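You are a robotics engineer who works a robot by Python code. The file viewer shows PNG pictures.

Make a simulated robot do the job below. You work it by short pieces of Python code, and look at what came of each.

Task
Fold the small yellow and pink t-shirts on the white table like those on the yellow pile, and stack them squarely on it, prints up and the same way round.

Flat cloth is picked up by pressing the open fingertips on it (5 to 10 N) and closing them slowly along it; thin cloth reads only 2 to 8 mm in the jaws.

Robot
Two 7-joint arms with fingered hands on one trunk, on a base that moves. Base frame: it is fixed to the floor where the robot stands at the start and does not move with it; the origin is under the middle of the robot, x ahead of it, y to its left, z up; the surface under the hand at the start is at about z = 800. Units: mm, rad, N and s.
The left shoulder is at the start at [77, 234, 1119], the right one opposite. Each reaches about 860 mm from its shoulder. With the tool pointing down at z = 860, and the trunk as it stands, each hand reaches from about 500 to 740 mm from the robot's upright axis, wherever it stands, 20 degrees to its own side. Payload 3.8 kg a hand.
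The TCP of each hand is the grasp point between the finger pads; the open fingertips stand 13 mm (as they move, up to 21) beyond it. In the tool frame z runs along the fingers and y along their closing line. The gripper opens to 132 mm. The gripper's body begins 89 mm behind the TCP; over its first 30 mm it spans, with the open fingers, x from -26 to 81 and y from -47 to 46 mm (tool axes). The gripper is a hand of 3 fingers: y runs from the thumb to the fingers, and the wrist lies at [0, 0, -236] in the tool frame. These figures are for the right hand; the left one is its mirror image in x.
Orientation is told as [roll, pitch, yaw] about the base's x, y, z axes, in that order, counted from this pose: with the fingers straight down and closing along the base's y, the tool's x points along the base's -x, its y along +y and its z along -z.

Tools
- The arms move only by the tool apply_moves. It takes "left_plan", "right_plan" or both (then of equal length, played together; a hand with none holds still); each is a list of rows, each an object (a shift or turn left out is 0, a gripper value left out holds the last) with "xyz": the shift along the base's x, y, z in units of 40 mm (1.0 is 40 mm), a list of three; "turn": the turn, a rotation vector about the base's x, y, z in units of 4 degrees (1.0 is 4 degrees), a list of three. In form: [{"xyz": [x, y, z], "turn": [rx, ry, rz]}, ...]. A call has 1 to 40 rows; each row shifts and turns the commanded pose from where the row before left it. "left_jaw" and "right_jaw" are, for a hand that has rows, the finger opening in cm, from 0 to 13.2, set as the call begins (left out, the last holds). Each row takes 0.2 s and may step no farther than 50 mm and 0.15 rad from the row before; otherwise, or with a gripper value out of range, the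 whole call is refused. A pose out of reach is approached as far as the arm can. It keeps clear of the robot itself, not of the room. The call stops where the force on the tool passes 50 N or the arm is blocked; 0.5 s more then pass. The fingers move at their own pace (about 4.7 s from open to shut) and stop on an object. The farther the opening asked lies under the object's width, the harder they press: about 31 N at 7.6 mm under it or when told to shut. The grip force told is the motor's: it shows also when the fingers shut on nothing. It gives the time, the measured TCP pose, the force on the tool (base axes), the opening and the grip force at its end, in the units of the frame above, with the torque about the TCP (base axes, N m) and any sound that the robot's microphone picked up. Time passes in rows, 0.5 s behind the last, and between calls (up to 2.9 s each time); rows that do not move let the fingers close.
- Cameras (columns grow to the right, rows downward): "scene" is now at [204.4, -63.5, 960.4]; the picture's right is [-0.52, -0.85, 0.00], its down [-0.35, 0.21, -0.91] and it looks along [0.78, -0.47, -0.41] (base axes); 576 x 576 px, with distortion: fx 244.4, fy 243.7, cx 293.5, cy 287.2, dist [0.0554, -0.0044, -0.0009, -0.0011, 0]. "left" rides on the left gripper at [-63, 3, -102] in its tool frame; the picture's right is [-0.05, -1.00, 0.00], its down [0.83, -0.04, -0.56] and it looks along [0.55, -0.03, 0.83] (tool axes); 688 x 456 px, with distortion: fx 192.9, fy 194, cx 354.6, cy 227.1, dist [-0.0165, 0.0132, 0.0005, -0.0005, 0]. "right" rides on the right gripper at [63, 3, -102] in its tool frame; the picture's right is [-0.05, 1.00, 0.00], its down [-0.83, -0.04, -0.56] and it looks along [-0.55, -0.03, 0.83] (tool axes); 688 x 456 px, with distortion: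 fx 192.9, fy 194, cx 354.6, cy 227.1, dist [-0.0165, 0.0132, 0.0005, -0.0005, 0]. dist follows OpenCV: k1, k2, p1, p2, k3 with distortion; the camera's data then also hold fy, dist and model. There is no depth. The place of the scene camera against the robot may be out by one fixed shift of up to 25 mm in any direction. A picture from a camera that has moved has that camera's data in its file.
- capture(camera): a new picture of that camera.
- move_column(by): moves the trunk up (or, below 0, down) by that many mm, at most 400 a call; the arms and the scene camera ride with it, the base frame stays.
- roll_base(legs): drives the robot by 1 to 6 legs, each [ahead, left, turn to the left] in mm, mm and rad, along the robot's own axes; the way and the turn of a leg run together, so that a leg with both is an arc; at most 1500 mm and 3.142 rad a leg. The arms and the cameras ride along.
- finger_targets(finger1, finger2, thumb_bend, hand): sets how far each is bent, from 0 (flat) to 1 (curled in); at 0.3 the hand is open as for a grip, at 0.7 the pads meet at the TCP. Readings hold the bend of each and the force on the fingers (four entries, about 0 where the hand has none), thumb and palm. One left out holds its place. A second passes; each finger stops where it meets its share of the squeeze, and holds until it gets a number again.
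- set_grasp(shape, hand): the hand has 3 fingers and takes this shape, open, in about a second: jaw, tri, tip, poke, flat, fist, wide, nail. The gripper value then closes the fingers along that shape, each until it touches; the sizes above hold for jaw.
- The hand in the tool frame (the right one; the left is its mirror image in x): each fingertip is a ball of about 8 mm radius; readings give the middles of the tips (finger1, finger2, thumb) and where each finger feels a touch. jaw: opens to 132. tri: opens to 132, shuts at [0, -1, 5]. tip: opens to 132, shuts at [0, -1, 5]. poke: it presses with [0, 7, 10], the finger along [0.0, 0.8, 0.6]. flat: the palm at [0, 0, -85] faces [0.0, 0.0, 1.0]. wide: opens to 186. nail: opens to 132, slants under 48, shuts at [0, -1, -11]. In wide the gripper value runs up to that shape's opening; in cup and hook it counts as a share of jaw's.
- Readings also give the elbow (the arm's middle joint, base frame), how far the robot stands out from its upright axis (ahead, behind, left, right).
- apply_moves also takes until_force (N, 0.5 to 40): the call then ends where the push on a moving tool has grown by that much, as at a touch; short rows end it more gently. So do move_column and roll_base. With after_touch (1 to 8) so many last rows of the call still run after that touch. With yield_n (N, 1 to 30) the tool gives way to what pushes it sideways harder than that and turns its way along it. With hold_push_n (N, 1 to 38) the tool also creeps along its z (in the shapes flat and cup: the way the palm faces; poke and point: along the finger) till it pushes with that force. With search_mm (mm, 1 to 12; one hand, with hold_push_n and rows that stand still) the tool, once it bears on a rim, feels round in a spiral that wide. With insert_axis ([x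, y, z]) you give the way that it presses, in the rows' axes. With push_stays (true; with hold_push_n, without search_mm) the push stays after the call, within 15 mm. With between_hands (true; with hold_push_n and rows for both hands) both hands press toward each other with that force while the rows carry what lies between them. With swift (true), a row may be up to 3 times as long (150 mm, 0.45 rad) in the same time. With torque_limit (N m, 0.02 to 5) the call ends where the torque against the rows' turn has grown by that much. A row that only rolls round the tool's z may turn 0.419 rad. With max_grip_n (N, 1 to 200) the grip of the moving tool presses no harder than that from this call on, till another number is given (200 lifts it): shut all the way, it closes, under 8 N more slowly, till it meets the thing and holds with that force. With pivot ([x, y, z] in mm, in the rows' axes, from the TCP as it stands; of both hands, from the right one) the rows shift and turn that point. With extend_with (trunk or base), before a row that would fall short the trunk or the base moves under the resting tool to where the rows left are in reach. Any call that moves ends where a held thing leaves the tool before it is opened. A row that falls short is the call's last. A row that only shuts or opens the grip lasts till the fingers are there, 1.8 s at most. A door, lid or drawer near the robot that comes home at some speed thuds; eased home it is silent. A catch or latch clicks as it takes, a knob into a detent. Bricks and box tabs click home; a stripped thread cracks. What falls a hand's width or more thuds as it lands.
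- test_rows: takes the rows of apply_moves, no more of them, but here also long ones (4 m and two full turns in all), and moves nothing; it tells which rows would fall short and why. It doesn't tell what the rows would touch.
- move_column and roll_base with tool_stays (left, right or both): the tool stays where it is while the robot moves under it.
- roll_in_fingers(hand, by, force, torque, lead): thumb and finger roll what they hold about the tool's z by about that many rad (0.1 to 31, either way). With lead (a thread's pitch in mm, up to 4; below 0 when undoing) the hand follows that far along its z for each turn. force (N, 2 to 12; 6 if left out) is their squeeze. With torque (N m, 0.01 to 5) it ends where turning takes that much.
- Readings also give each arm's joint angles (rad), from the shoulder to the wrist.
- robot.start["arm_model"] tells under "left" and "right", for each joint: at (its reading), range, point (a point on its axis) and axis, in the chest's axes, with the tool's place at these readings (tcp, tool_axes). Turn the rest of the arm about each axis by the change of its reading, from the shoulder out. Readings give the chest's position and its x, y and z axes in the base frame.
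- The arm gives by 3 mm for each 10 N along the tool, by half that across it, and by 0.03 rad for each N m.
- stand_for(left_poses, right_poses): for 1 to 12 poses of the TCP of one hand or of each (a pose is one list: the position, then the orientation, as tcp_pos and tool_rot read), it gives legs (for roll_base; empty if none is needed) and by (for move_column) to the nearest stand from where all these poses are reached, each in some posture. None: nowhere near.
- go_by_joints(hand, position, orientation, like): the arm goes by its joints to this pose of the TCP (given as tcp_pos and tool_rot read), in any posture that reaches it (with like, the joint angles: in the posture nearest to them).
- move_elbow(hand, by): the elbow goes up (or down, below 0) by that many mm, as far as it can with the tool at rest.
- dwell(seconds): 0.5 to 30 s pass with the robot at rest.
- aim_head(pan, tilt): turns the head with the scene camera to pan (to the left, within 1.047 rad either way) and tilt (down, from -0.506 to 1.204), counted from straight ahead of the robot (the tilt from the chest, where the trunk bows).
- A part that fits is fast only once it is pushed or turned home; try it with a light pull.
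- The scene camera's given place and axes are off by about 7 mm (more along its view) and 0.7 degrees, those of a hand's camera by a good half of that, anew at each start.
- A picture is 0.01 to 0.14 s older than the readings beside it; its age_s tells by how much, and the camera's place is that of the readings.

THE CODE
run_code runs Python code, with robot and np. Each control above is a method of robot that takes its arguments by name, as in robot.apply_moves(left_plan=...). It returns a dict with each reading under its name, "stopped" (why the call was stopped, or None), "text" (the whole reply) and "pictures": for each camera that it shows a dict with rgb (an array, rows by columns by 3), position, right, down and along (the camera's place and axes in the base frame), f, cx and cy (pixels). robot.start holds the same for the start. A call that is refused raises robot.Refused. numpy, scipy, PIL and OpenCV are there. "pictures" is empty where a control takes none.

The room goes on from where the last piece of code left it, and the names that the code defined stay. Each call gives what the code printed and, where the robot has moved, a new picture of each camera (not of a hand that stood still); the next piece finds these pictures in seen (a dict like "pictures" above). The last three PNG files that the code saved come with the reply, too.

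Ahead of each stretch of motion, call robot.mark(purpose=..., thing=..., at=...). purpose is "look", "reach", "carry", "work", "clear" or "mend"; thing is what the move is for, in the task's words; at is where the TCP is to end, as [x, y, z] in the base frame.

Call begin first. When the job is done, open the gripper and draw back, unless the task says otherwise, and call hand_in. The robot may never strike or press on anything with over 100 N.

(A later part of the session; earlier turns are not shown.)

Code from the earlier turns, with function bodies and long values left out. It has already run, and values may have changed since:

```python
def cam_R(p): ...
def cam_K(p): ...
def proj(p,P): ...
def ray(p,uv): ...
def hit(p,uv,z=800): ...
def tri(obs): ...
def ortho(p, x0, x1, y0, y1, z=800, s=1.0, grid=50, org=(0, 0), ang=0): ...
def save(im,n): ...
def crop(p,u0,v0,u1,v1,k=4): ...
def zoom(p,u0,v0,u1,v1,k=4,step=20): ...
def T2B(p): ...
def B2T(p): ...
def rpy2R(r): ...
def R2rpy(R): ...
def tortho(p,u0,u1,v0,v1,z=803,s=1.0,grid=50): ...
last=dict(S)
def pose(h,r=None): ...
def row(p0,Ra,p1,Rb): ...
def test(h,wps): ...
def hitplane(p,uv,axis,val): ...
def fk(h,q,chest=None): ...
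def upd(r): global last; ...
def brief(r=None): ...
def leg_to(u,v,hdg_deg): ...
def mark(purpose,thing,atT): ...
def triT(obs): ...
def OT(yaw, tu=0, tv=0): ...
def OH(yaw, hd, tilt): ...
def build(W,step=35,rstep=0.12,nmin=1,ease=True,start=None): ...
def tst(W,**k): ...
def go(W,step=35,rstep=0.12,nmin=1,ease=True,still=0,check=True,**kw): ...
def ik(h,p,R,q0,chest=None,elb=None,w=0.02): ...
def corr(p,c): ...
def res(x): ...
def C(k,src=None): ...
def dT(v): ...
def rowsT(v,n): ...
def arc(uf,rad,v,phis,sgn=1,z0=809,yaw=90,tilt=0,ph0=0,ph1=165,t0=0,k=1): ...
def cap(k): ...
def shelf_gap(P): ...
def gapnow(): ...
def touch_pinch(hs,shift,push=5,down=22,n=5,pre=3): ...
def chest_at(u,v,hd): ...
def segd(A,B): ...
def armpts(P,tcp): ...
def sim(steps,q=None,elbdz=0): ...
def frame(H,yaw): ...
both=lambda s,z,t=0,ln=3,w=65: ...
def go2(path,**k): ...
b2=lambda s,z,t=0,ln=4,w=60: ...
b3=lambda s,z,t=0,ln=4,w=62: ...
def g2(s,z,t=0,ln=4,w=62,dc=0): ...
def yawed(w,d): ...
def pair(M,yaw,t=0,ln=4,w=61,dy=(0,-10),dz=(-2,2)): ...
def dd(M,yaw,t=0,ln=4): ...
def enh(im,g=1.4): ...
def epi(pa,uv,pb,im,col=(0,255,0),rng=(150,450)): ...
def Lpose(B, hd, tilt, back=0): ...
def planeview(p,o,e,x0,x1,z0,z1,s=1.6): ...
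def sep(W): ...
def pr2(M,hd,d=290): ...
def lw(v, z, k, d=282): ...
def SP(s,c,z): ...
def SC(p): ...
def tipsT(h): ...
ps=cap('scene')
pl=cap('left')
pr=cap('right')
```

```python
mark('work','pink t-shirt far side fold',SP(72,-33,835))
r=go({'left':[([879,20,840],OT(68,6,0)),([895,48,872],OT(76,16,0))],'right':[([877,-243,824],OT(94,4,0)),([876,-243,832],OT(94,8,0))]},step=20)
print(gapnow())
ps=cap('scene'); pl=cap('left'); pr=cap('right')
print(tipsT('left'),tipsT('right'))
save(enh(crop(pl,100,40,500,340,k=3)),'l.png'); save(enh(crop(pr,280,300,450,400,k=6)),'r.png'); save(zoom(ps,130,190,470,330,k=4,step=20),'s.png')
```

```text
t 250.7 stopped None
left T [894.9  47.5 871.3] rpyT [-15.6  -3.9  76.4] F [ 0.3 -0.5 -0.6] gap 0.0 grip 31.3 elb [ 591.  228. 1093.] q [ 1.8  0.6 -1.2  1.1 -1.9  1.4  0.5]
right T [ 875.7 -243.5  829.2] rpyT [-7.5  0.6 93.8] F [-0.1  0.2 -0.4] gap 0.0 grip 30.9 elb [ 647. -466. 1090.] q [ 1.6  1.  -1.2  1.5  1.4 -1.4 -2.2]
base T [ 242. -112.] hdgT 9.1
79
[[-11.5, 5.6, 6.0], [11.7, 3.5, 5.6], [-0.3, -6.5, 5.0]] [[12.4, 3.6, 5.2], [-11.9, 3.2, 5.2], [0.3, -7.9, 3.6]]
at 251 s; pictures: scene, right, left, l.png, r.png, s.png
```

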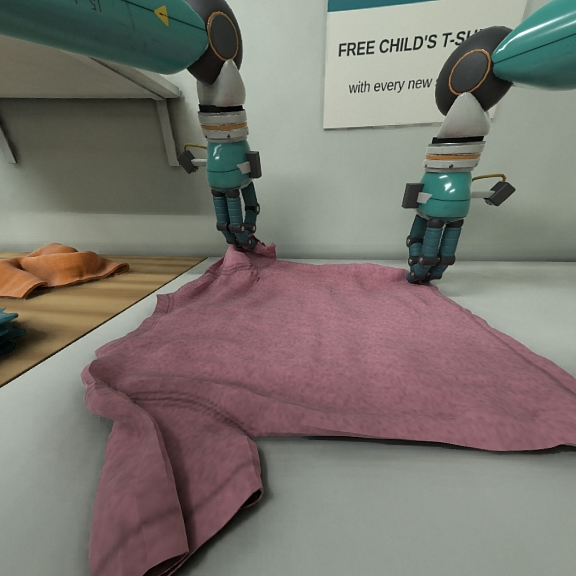

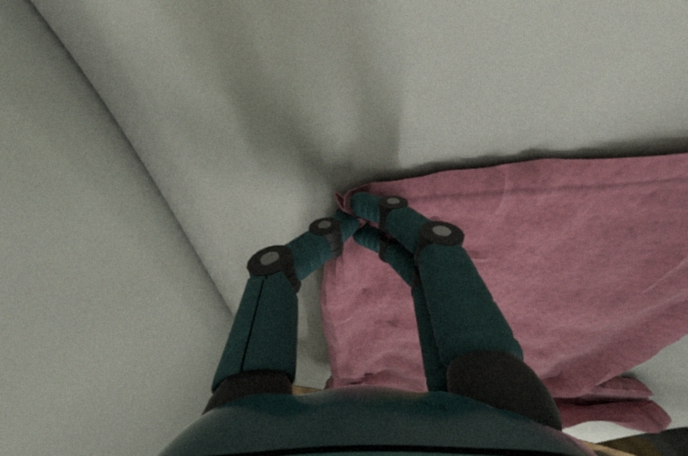

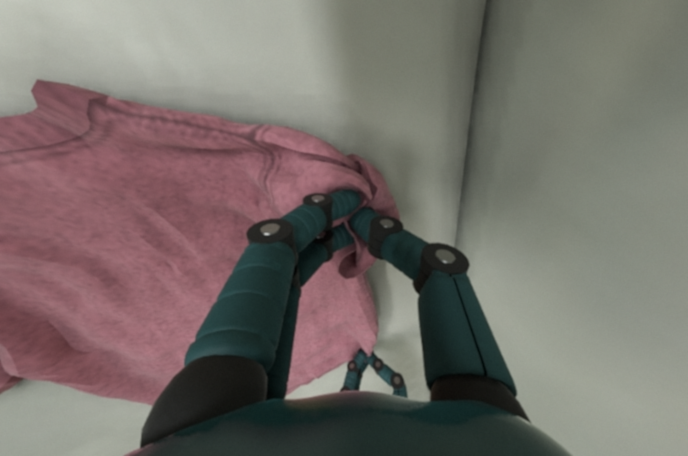

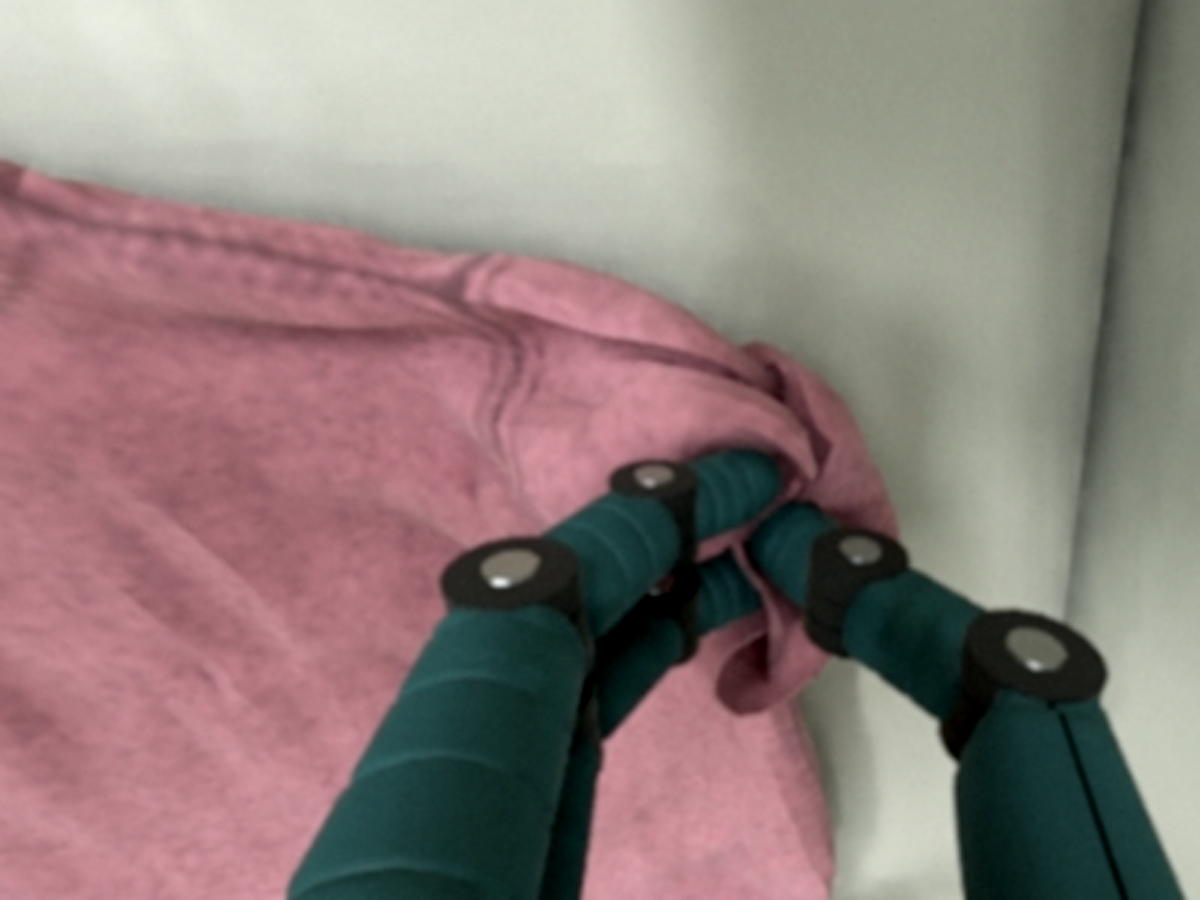

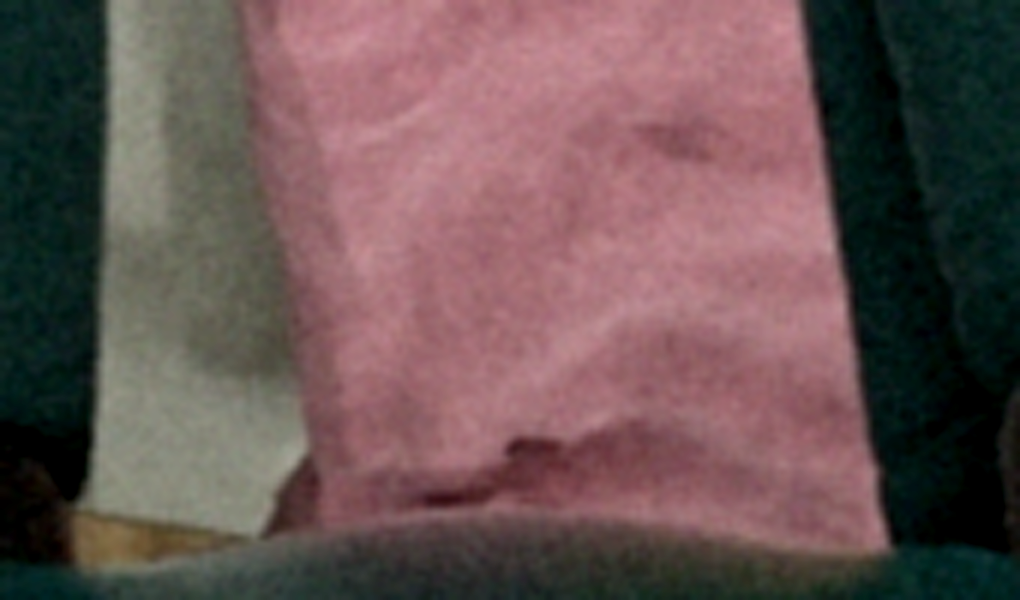

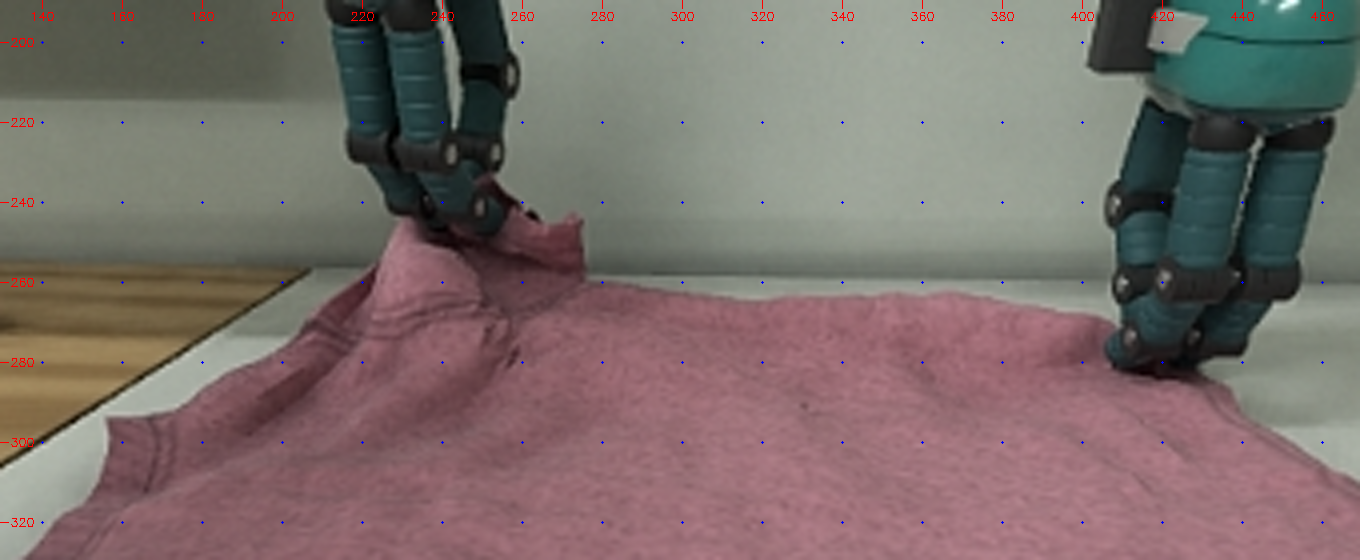

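```python
b=(242,-112,9.1)
LA=[(SP(72,160,905),OT(74,20,8)),(SP(73,125,925),OT(70,22,10)),(SP(73,85,930),OT(66,25,10)),(SP(73,45,922),OT(62,28,8)),(SP(73,10,900),OT(58,32,5)),(SP(73,-15,870),OT(56,35,2)),(SP(73,-28,842),OT(55,38,0))]
RA=[(SP(-230,108,836),OT(94,12,0)),(SP(-230,100,840),OT(94,18,0)),(SP(-230,92,842),OT(94,24,0)),(SP(-230,84,841),OT(94,29,0)),(SP(-230,76,838),OT(94,34,0)),(SP(-230,69,834),OT(94,38,0)),(SP(-230,64,829),OT(94,40,0))]
print(SC(pose('right')[0]),SC(pose('left')[0]))
sim([(b,l,r_) for l,r_ in zip(LA,RA)])
```

```text
[-496.1  -44.4] [-239.   93.]
(242, -112, 9.1)
   left [900.  62. 905.] e=0,0.00 q=[ 1.9  0.6 -1.3  1.2 -1.9  1.4  0.6] elb=[ 591.  223. 1122.] shelf=90
   right [ 874. -243.  836.] e=0,0.00 q=[ 1.6  1.1 -1.2  1.6  1.3 -1.4 -2.2] elb=[ 643. -480. 1093.]  arms=279
(242, -112, 9.1)
   left [865.  60. 925.] e=0,0.00 q=[ 1.9  0.7 -1.3  1.4 -1.9  1.5  0.6] elb=[ 583.  247. 1130.] shelf=103
   right [ 866. -244.  840.] e=0,0.00 q=[ 1.6  1.1 -1.2  1.7  1.2 -1.4 -2.1] elb=[ 634. -496. 1092.]  arms=274
(242, -112, 9.1)
   left [825.  56. 930.] e=0,0.00 q=[ 1.9  0.8 -1.2  1.7 -2.   1.6  0.7] elb=[ 572.  273. 1130.] shelf=124
   right [ 858. -245.  842.] e=0,0.00 q=[ 1.6  1.2 -1.2  1.9  1.1 -1.3 -1.9] elb=[ 625. -509. 1088.]  arms=273
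(242, -112, 9.1)
   left [785.  53. 922.] e=0,0.00 q=[ 1.8  0.9 -1.2  1.9 -2.   1.6  0.8] elb=[ 559.  297. 1124.] shelf=148
   right [ 850. -246.  841.] e=0,0.00 q=[ 1.5  1.2 -1.2  1.9  1.  -1.3 -1.9] elb=[ 619. -519. 1083.]  arms=279
(242, -112, 9.1)
   left [750.  50. 900.] e=0,0.00 q=[ 1.8  0.9 -1.3  2.1 -2.2  1.5  0.9] elb=[ 545.  319. 1109.] shelf=176
   right [ 842. -246.  838.] e=0,0.00 q=[ 1.5  1.2 -1.2  2.   0.8 -1.3 -1.8] elb=[ 613. -526. 1076.]  arms=287
(242, -112, 9.1)
   left [725.  48. 870.] e=0,0.00 q=[ 1.7  1.  -1.3  2.2 -2.3  1.5  0.9] elb=[ 534.  333. 1091.] shelf=201
   right [ 835. -247.  834.] e=0,0.00 q=[ 1.4  1.2 -1.2  2.1  0.7 -1.4 -1.7] elb=[ 608. -530. 1069.]  arms=295
(242, -112, 9.1)
   left [712.  47. 842.] e=0,0.00 q=[ 1.6  1.  -1.4  2.3 -2.5  1.4  1. ] elb=[ 526.  340. 1073.] shelf=222
   right [ 830. -247.  829.] e=0,0.00 q=[ 1.4  1.2 -1.2  2.1  0.6 -1.4 -1.6] elb=[ 606. -532. 1064.]  arms=304
at 251 s; pictures: none, as the robot has not moved
```

```python
RA=[(SP(-230,106,831),OT(94,14,0)),(SP(-230,99,834),OT(94,20,0)),(SP(-230,91,835),OT(94,26,0)),(SP(-230,83,835),OT(94,31,0)),(SP(-230,76,833),OT(94,35,0)),(SP(-230,70,831),OT(94,38,0)),(SP(-230,65,828),OT(94,40,0))]
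r=go({'left':LA[:3],'right':RA[:3]},step=22)
print(gapnow())
ps=cap('scene'); pl=cap('left'); pr=cap('right')
save(enh(crop(pl,100,40,550,380,k=3)),'l.png'); save(zoom(ps,130,170,470,330,k=4,step=20),'s.png')
```

```text
t 252.9 stopped None
left T [825.1  56.9 929.5] rpyT [-19.6 -19.1  69.5] F [ 0.4 -1.2 -0.4] gap 0.0 grip 31.1 elb [ 574.  274. 1132.] q [ 1.9  0.8 -1.3  1.7 -2.   1.6  0.7]
right T [ 856.1 -244.5  835.3] rpyT [-26.1   1.8  93.8] F [0.9 0.  0. ] gap 0.0 grip 31.0 elb [ 622. -511. 1092.] q [ 1.6  1.2 -1.2  1.9  1.  -1.3 -1.9]
base T [ 242. -112.] hdgT 9.1
123
at 253 s; pictures: scene, right, left, l.png, s.png
```

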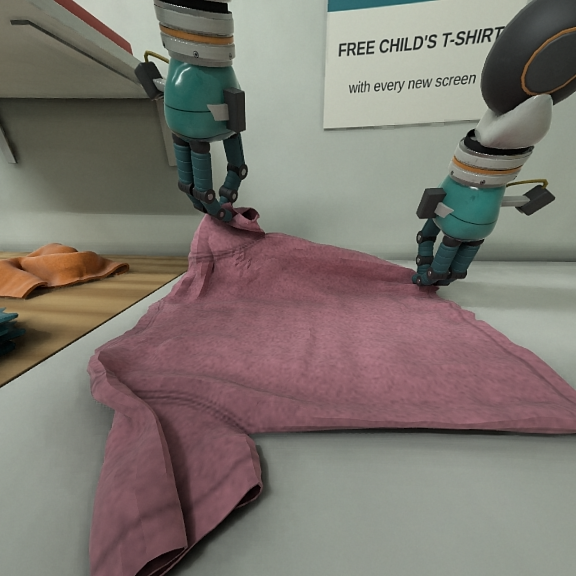

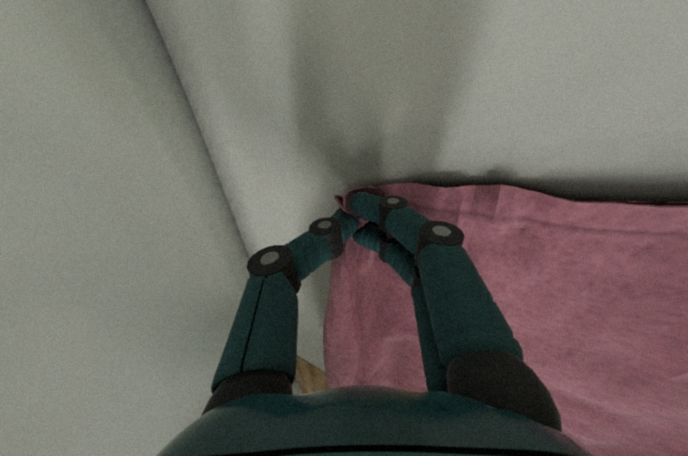

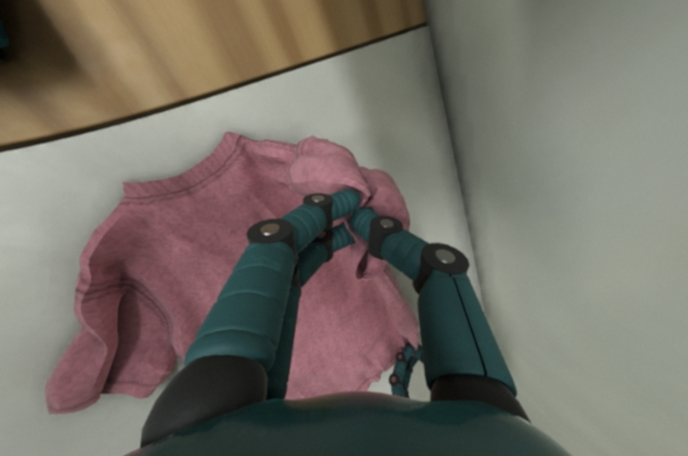

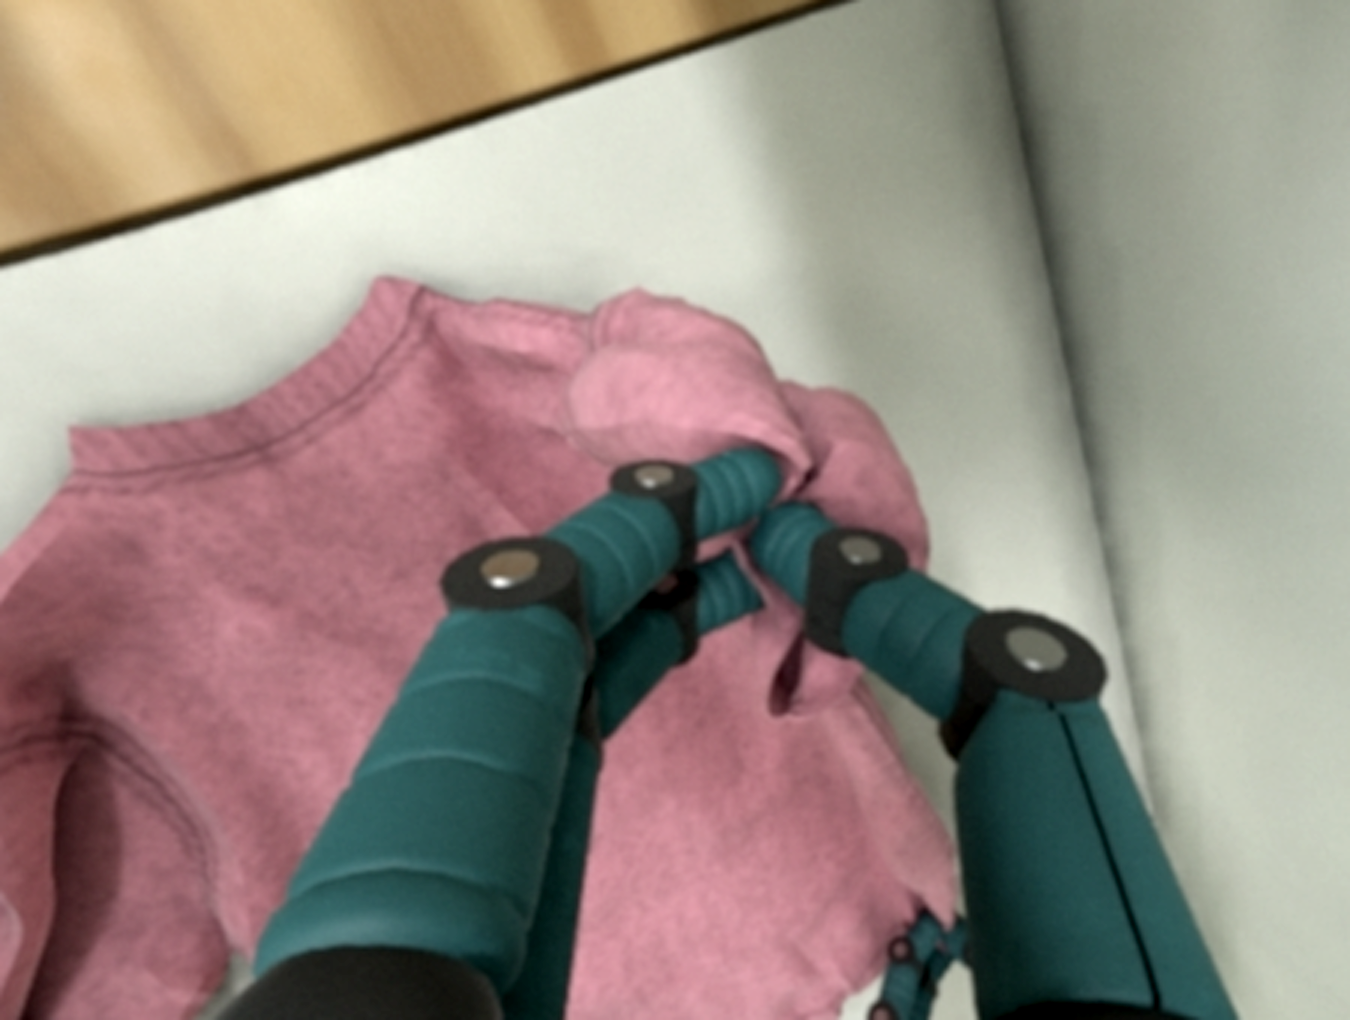

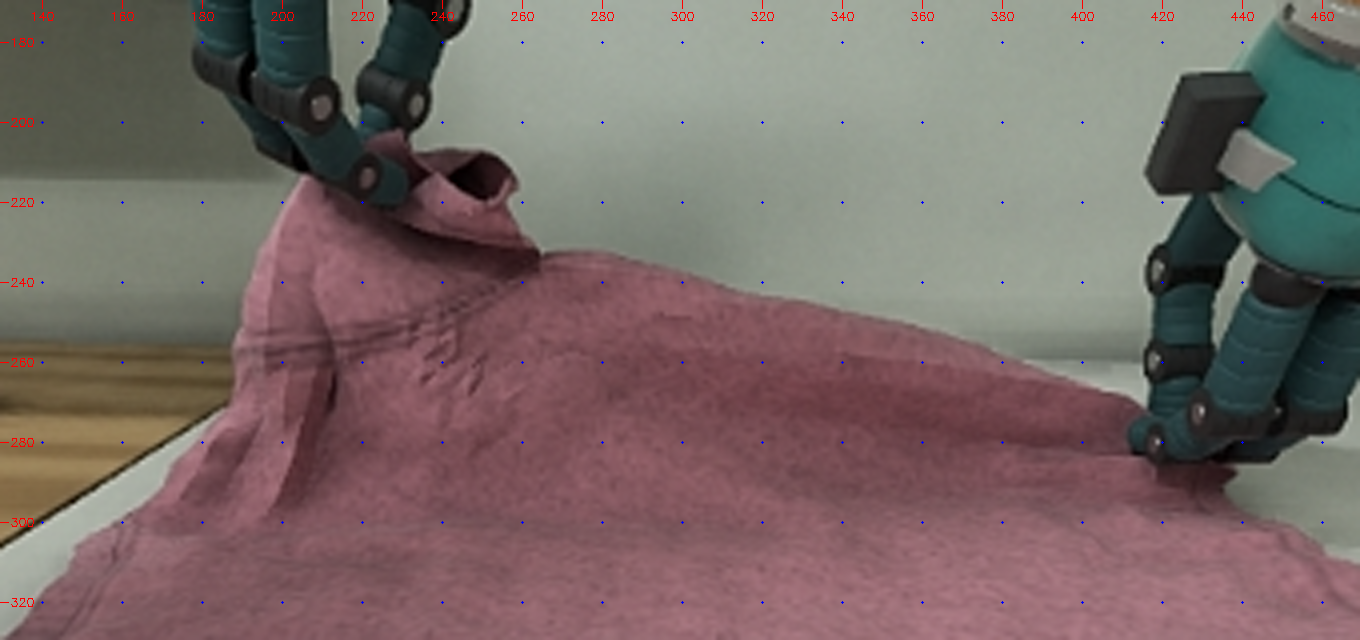

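```python
save(tortho(ps,430,1040,-400,200,s=1.6),'s.png'); save(tortho(pl,430,1040,-400,200,s=1.6),'l.png'); save(tortho(pr,430,1040,-400,200,s=1.6),'r.png')
for u in (820,840,860): print(hitplane(ps,(265,235),0,u), hitplane(ps,(255,215),0,u), hitplane(ps,(190,258),0,u))
print(triT([(ps,(252,216)),(pl,(360,275))]))
```

```text
[820.   -0.7 895.3] [820.   11.6 922.4] [820.  116.3 858.9]
[840.    3.8 891.4] [840.   16.8 920.1] [840.  127.6 852.9]
[860.    8.3 887.5] [860.   22.  917.7] [860.  138.9 846.8]
(array([815.5,  14.9, 921.5]), [array([-0.1,  0.1]), array([0.2, 0.2])])
at 253 s; pictures: s.png, l.png, r.png
```

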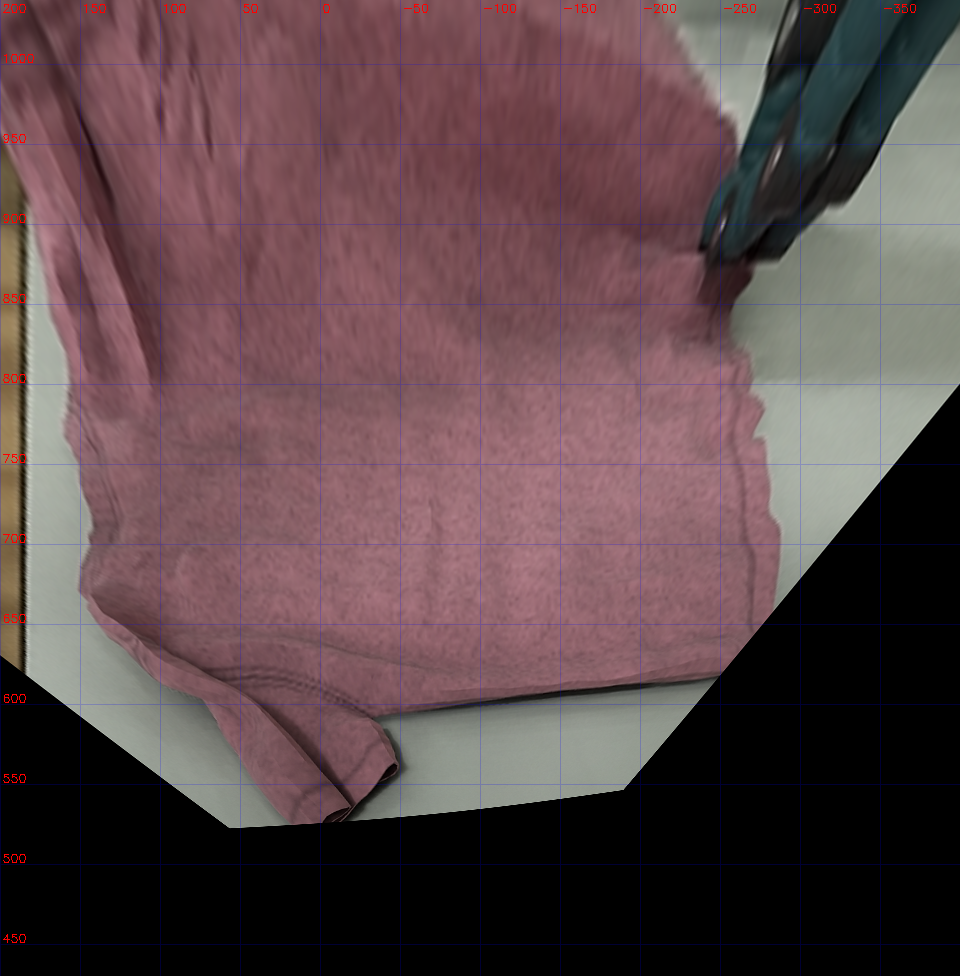

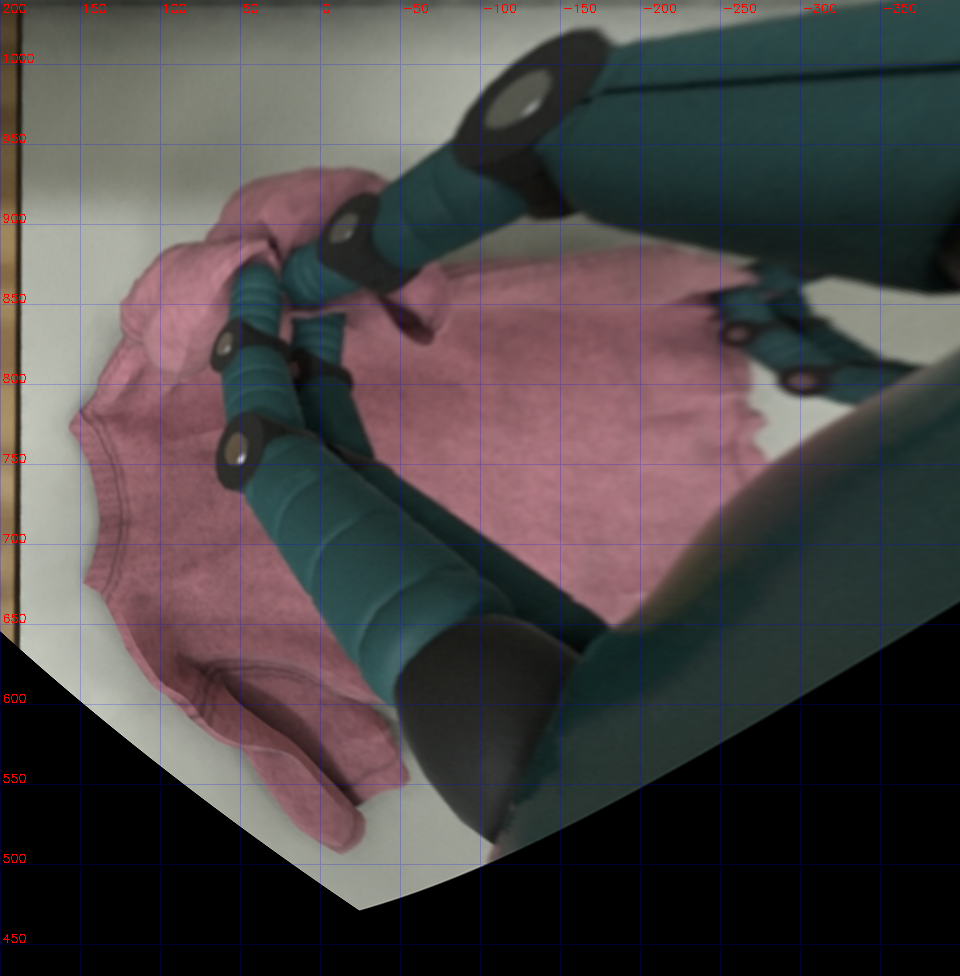

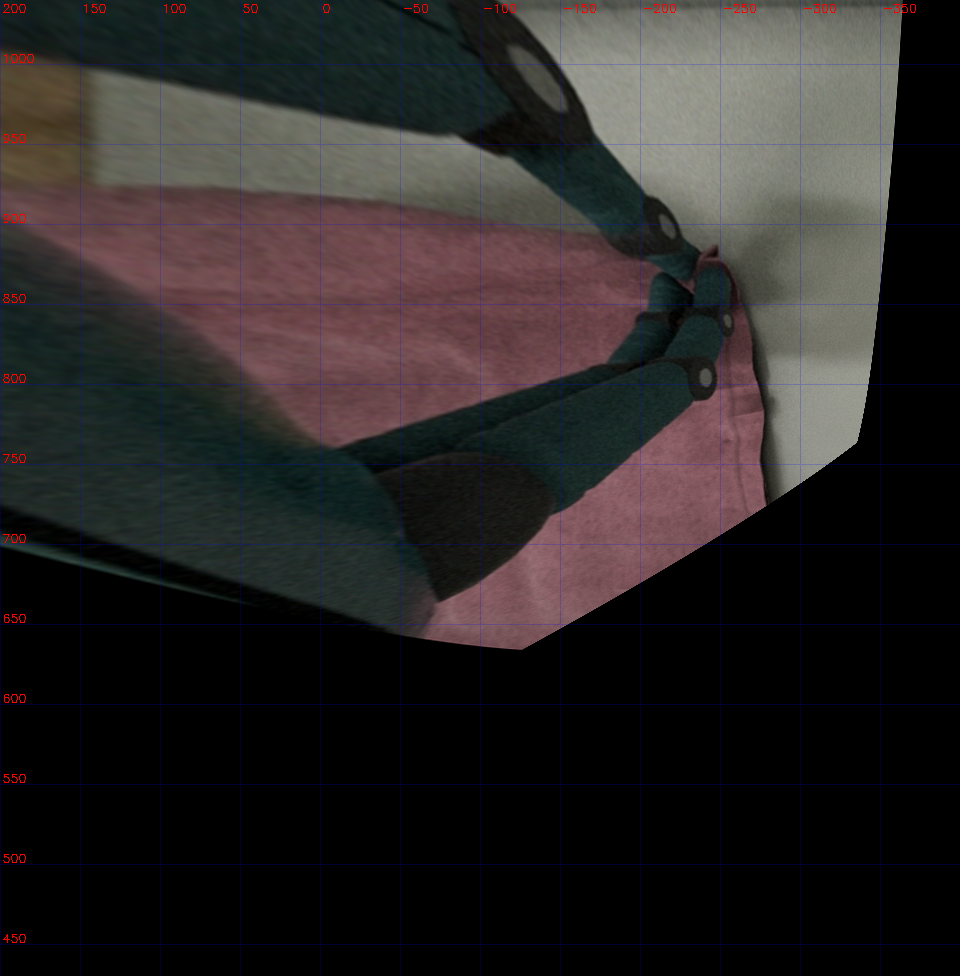

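```python
O_=np.array([748,-22.]); A_=np.array([-0.103,0.9947]); N_=np.array([0.9947,0.103])
LA=[(SP(70,50,915),OT(62,28,8)),(SP(70,20,892),OT(58,32,5)),(SP(71,2,865),OT(56,35,2)),(SP(72,-7,842),OT(55,38,0))]
RA=[(SP(-230,80,835),OT(95,31,0)),(SP(-230,75,833),OT(95,35,0)),(SP(-230,71,831),OT(96,38,0)),(SP(-230,67,828),OT(96,40,0))]
r=go({'left':LA,'right':RA},step=22)
ps=cap('scene'); pl=cap('left'); pr=cap('right')
def overlay(im,u1,v1,s,lines):
    import cv2
    im=np.ascontiguousarray(np.array(im))
    for (p,q,col) in lines:
        cv2.line(im,(int((v1-p[1])*s),int((u1-p[0])*s)),(int((v1-q[1])*s),int((u1-q[0])*s)),col,1)
    return im
def guide(p,u0=480,u1=980,v0=-350,v1=200,s=2,z=806,cs=(88,0,-88)):
    return overlay(tortho(p,u0,u1,v0,v1,z=z,s=s),u1,v1,s,[(SP(-280,c,0),SP(190,c,0),(0,255,0)) for c in cs])
save(guide(pl),'l.png'); save(guide(pr),'r.png'); save(zoom(ps,80,200,500,400,k=3,step=20),'s.png')
```

```text
t 254.8 stopped None
left T [733.9  48.3 842.2] rpyT [-32.4 -20.2  61.2] F [ 0.1 -0.9 -0.7] gap 0.0 grip 31.3 elb [ 531.  338. 1074.] q [ 1.6  1.  -1.4  2.2 -2.5  1.4  1. ]
right T [ 838.3 -243.7  828. ] rpyT [-39.9   3.8  94.5] F [ 2.  -1.3  1.1] gap 0.0 grip 30.4 elb [ 610. -525. 1075.] q [ 1.5  1.2 -1.3  2.1  0.6 -1.3 -1.7]
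base T [ 242. -112.] hdgT 9.1
at 255 s; pictures: scene, right, left, l.png, r.png, s.png
```

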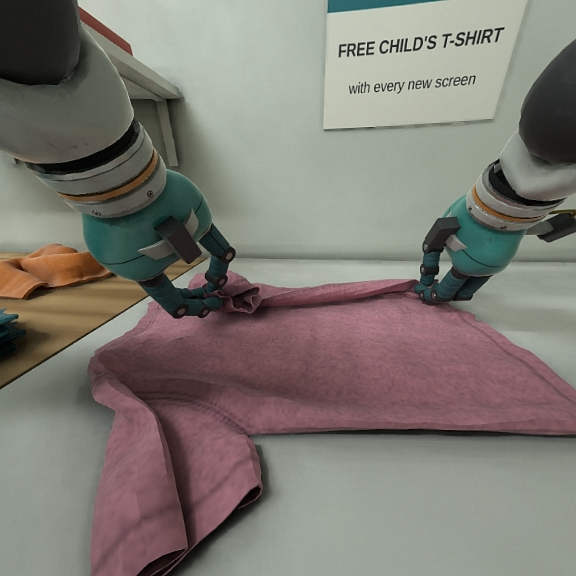

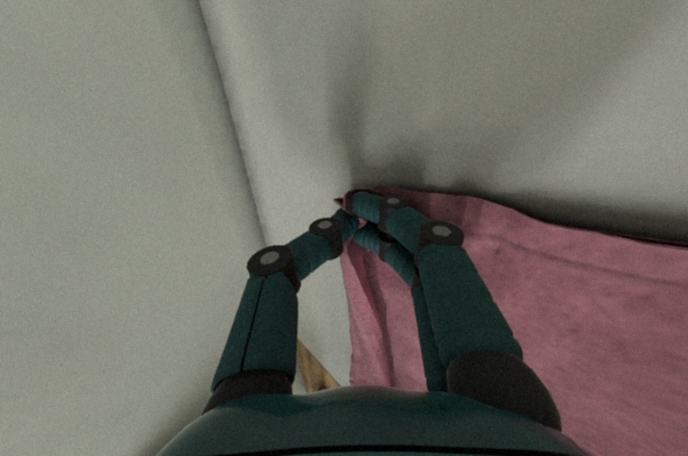

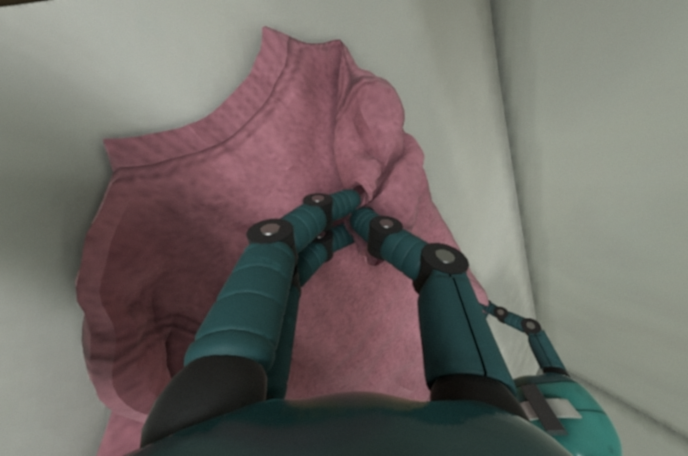

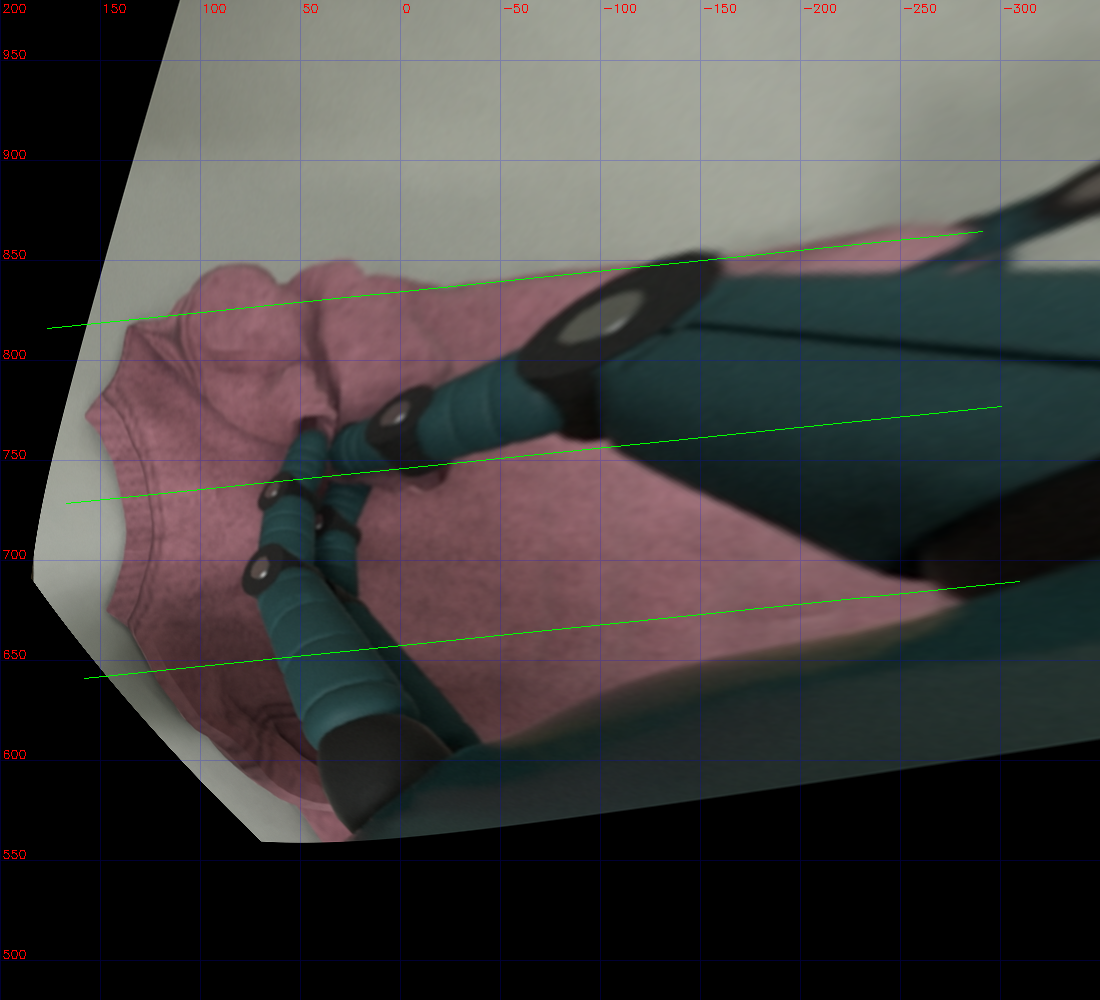

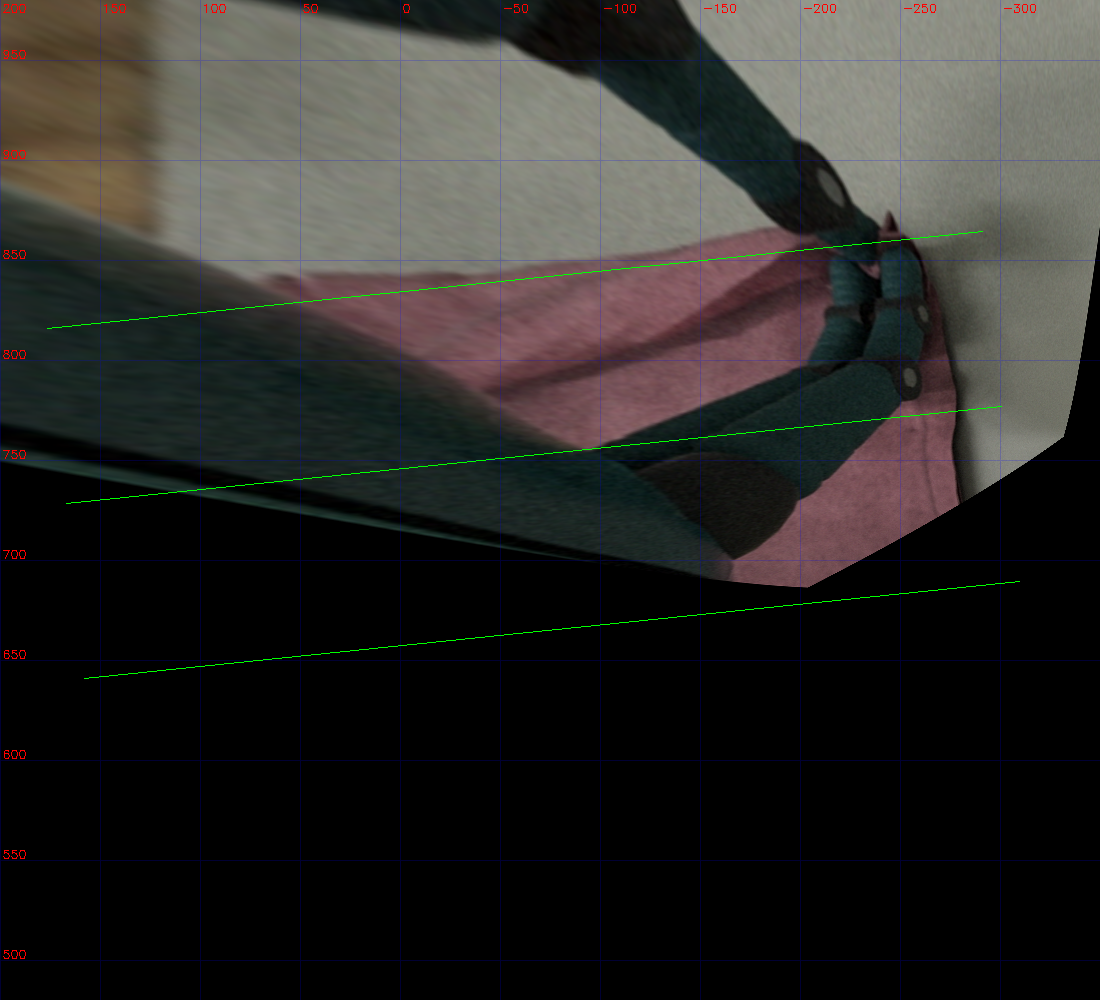

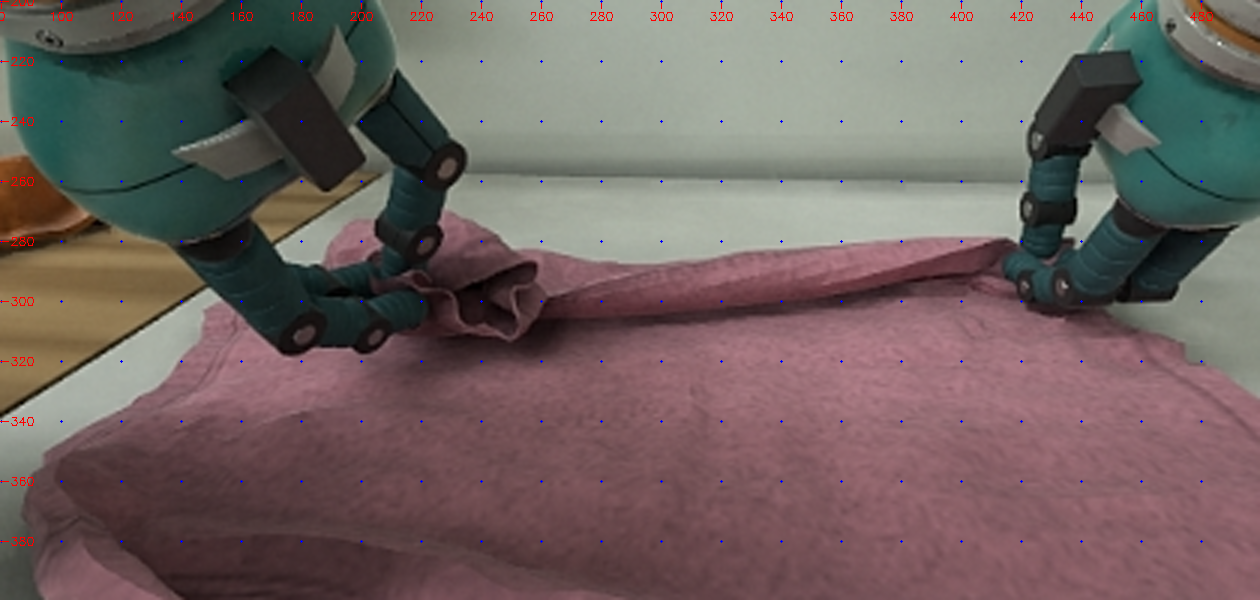

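```python
save(enh(zoom(pr,300,160,560,330,k=5,step=20)),'r.png'); save(enh(zoom(ps,380,260,500,340,k=10,step=10)),'s.png'); save(guide(ps),'g.png')
```

```text
at 255 s; pictures: r.png, s.png, g.png
```

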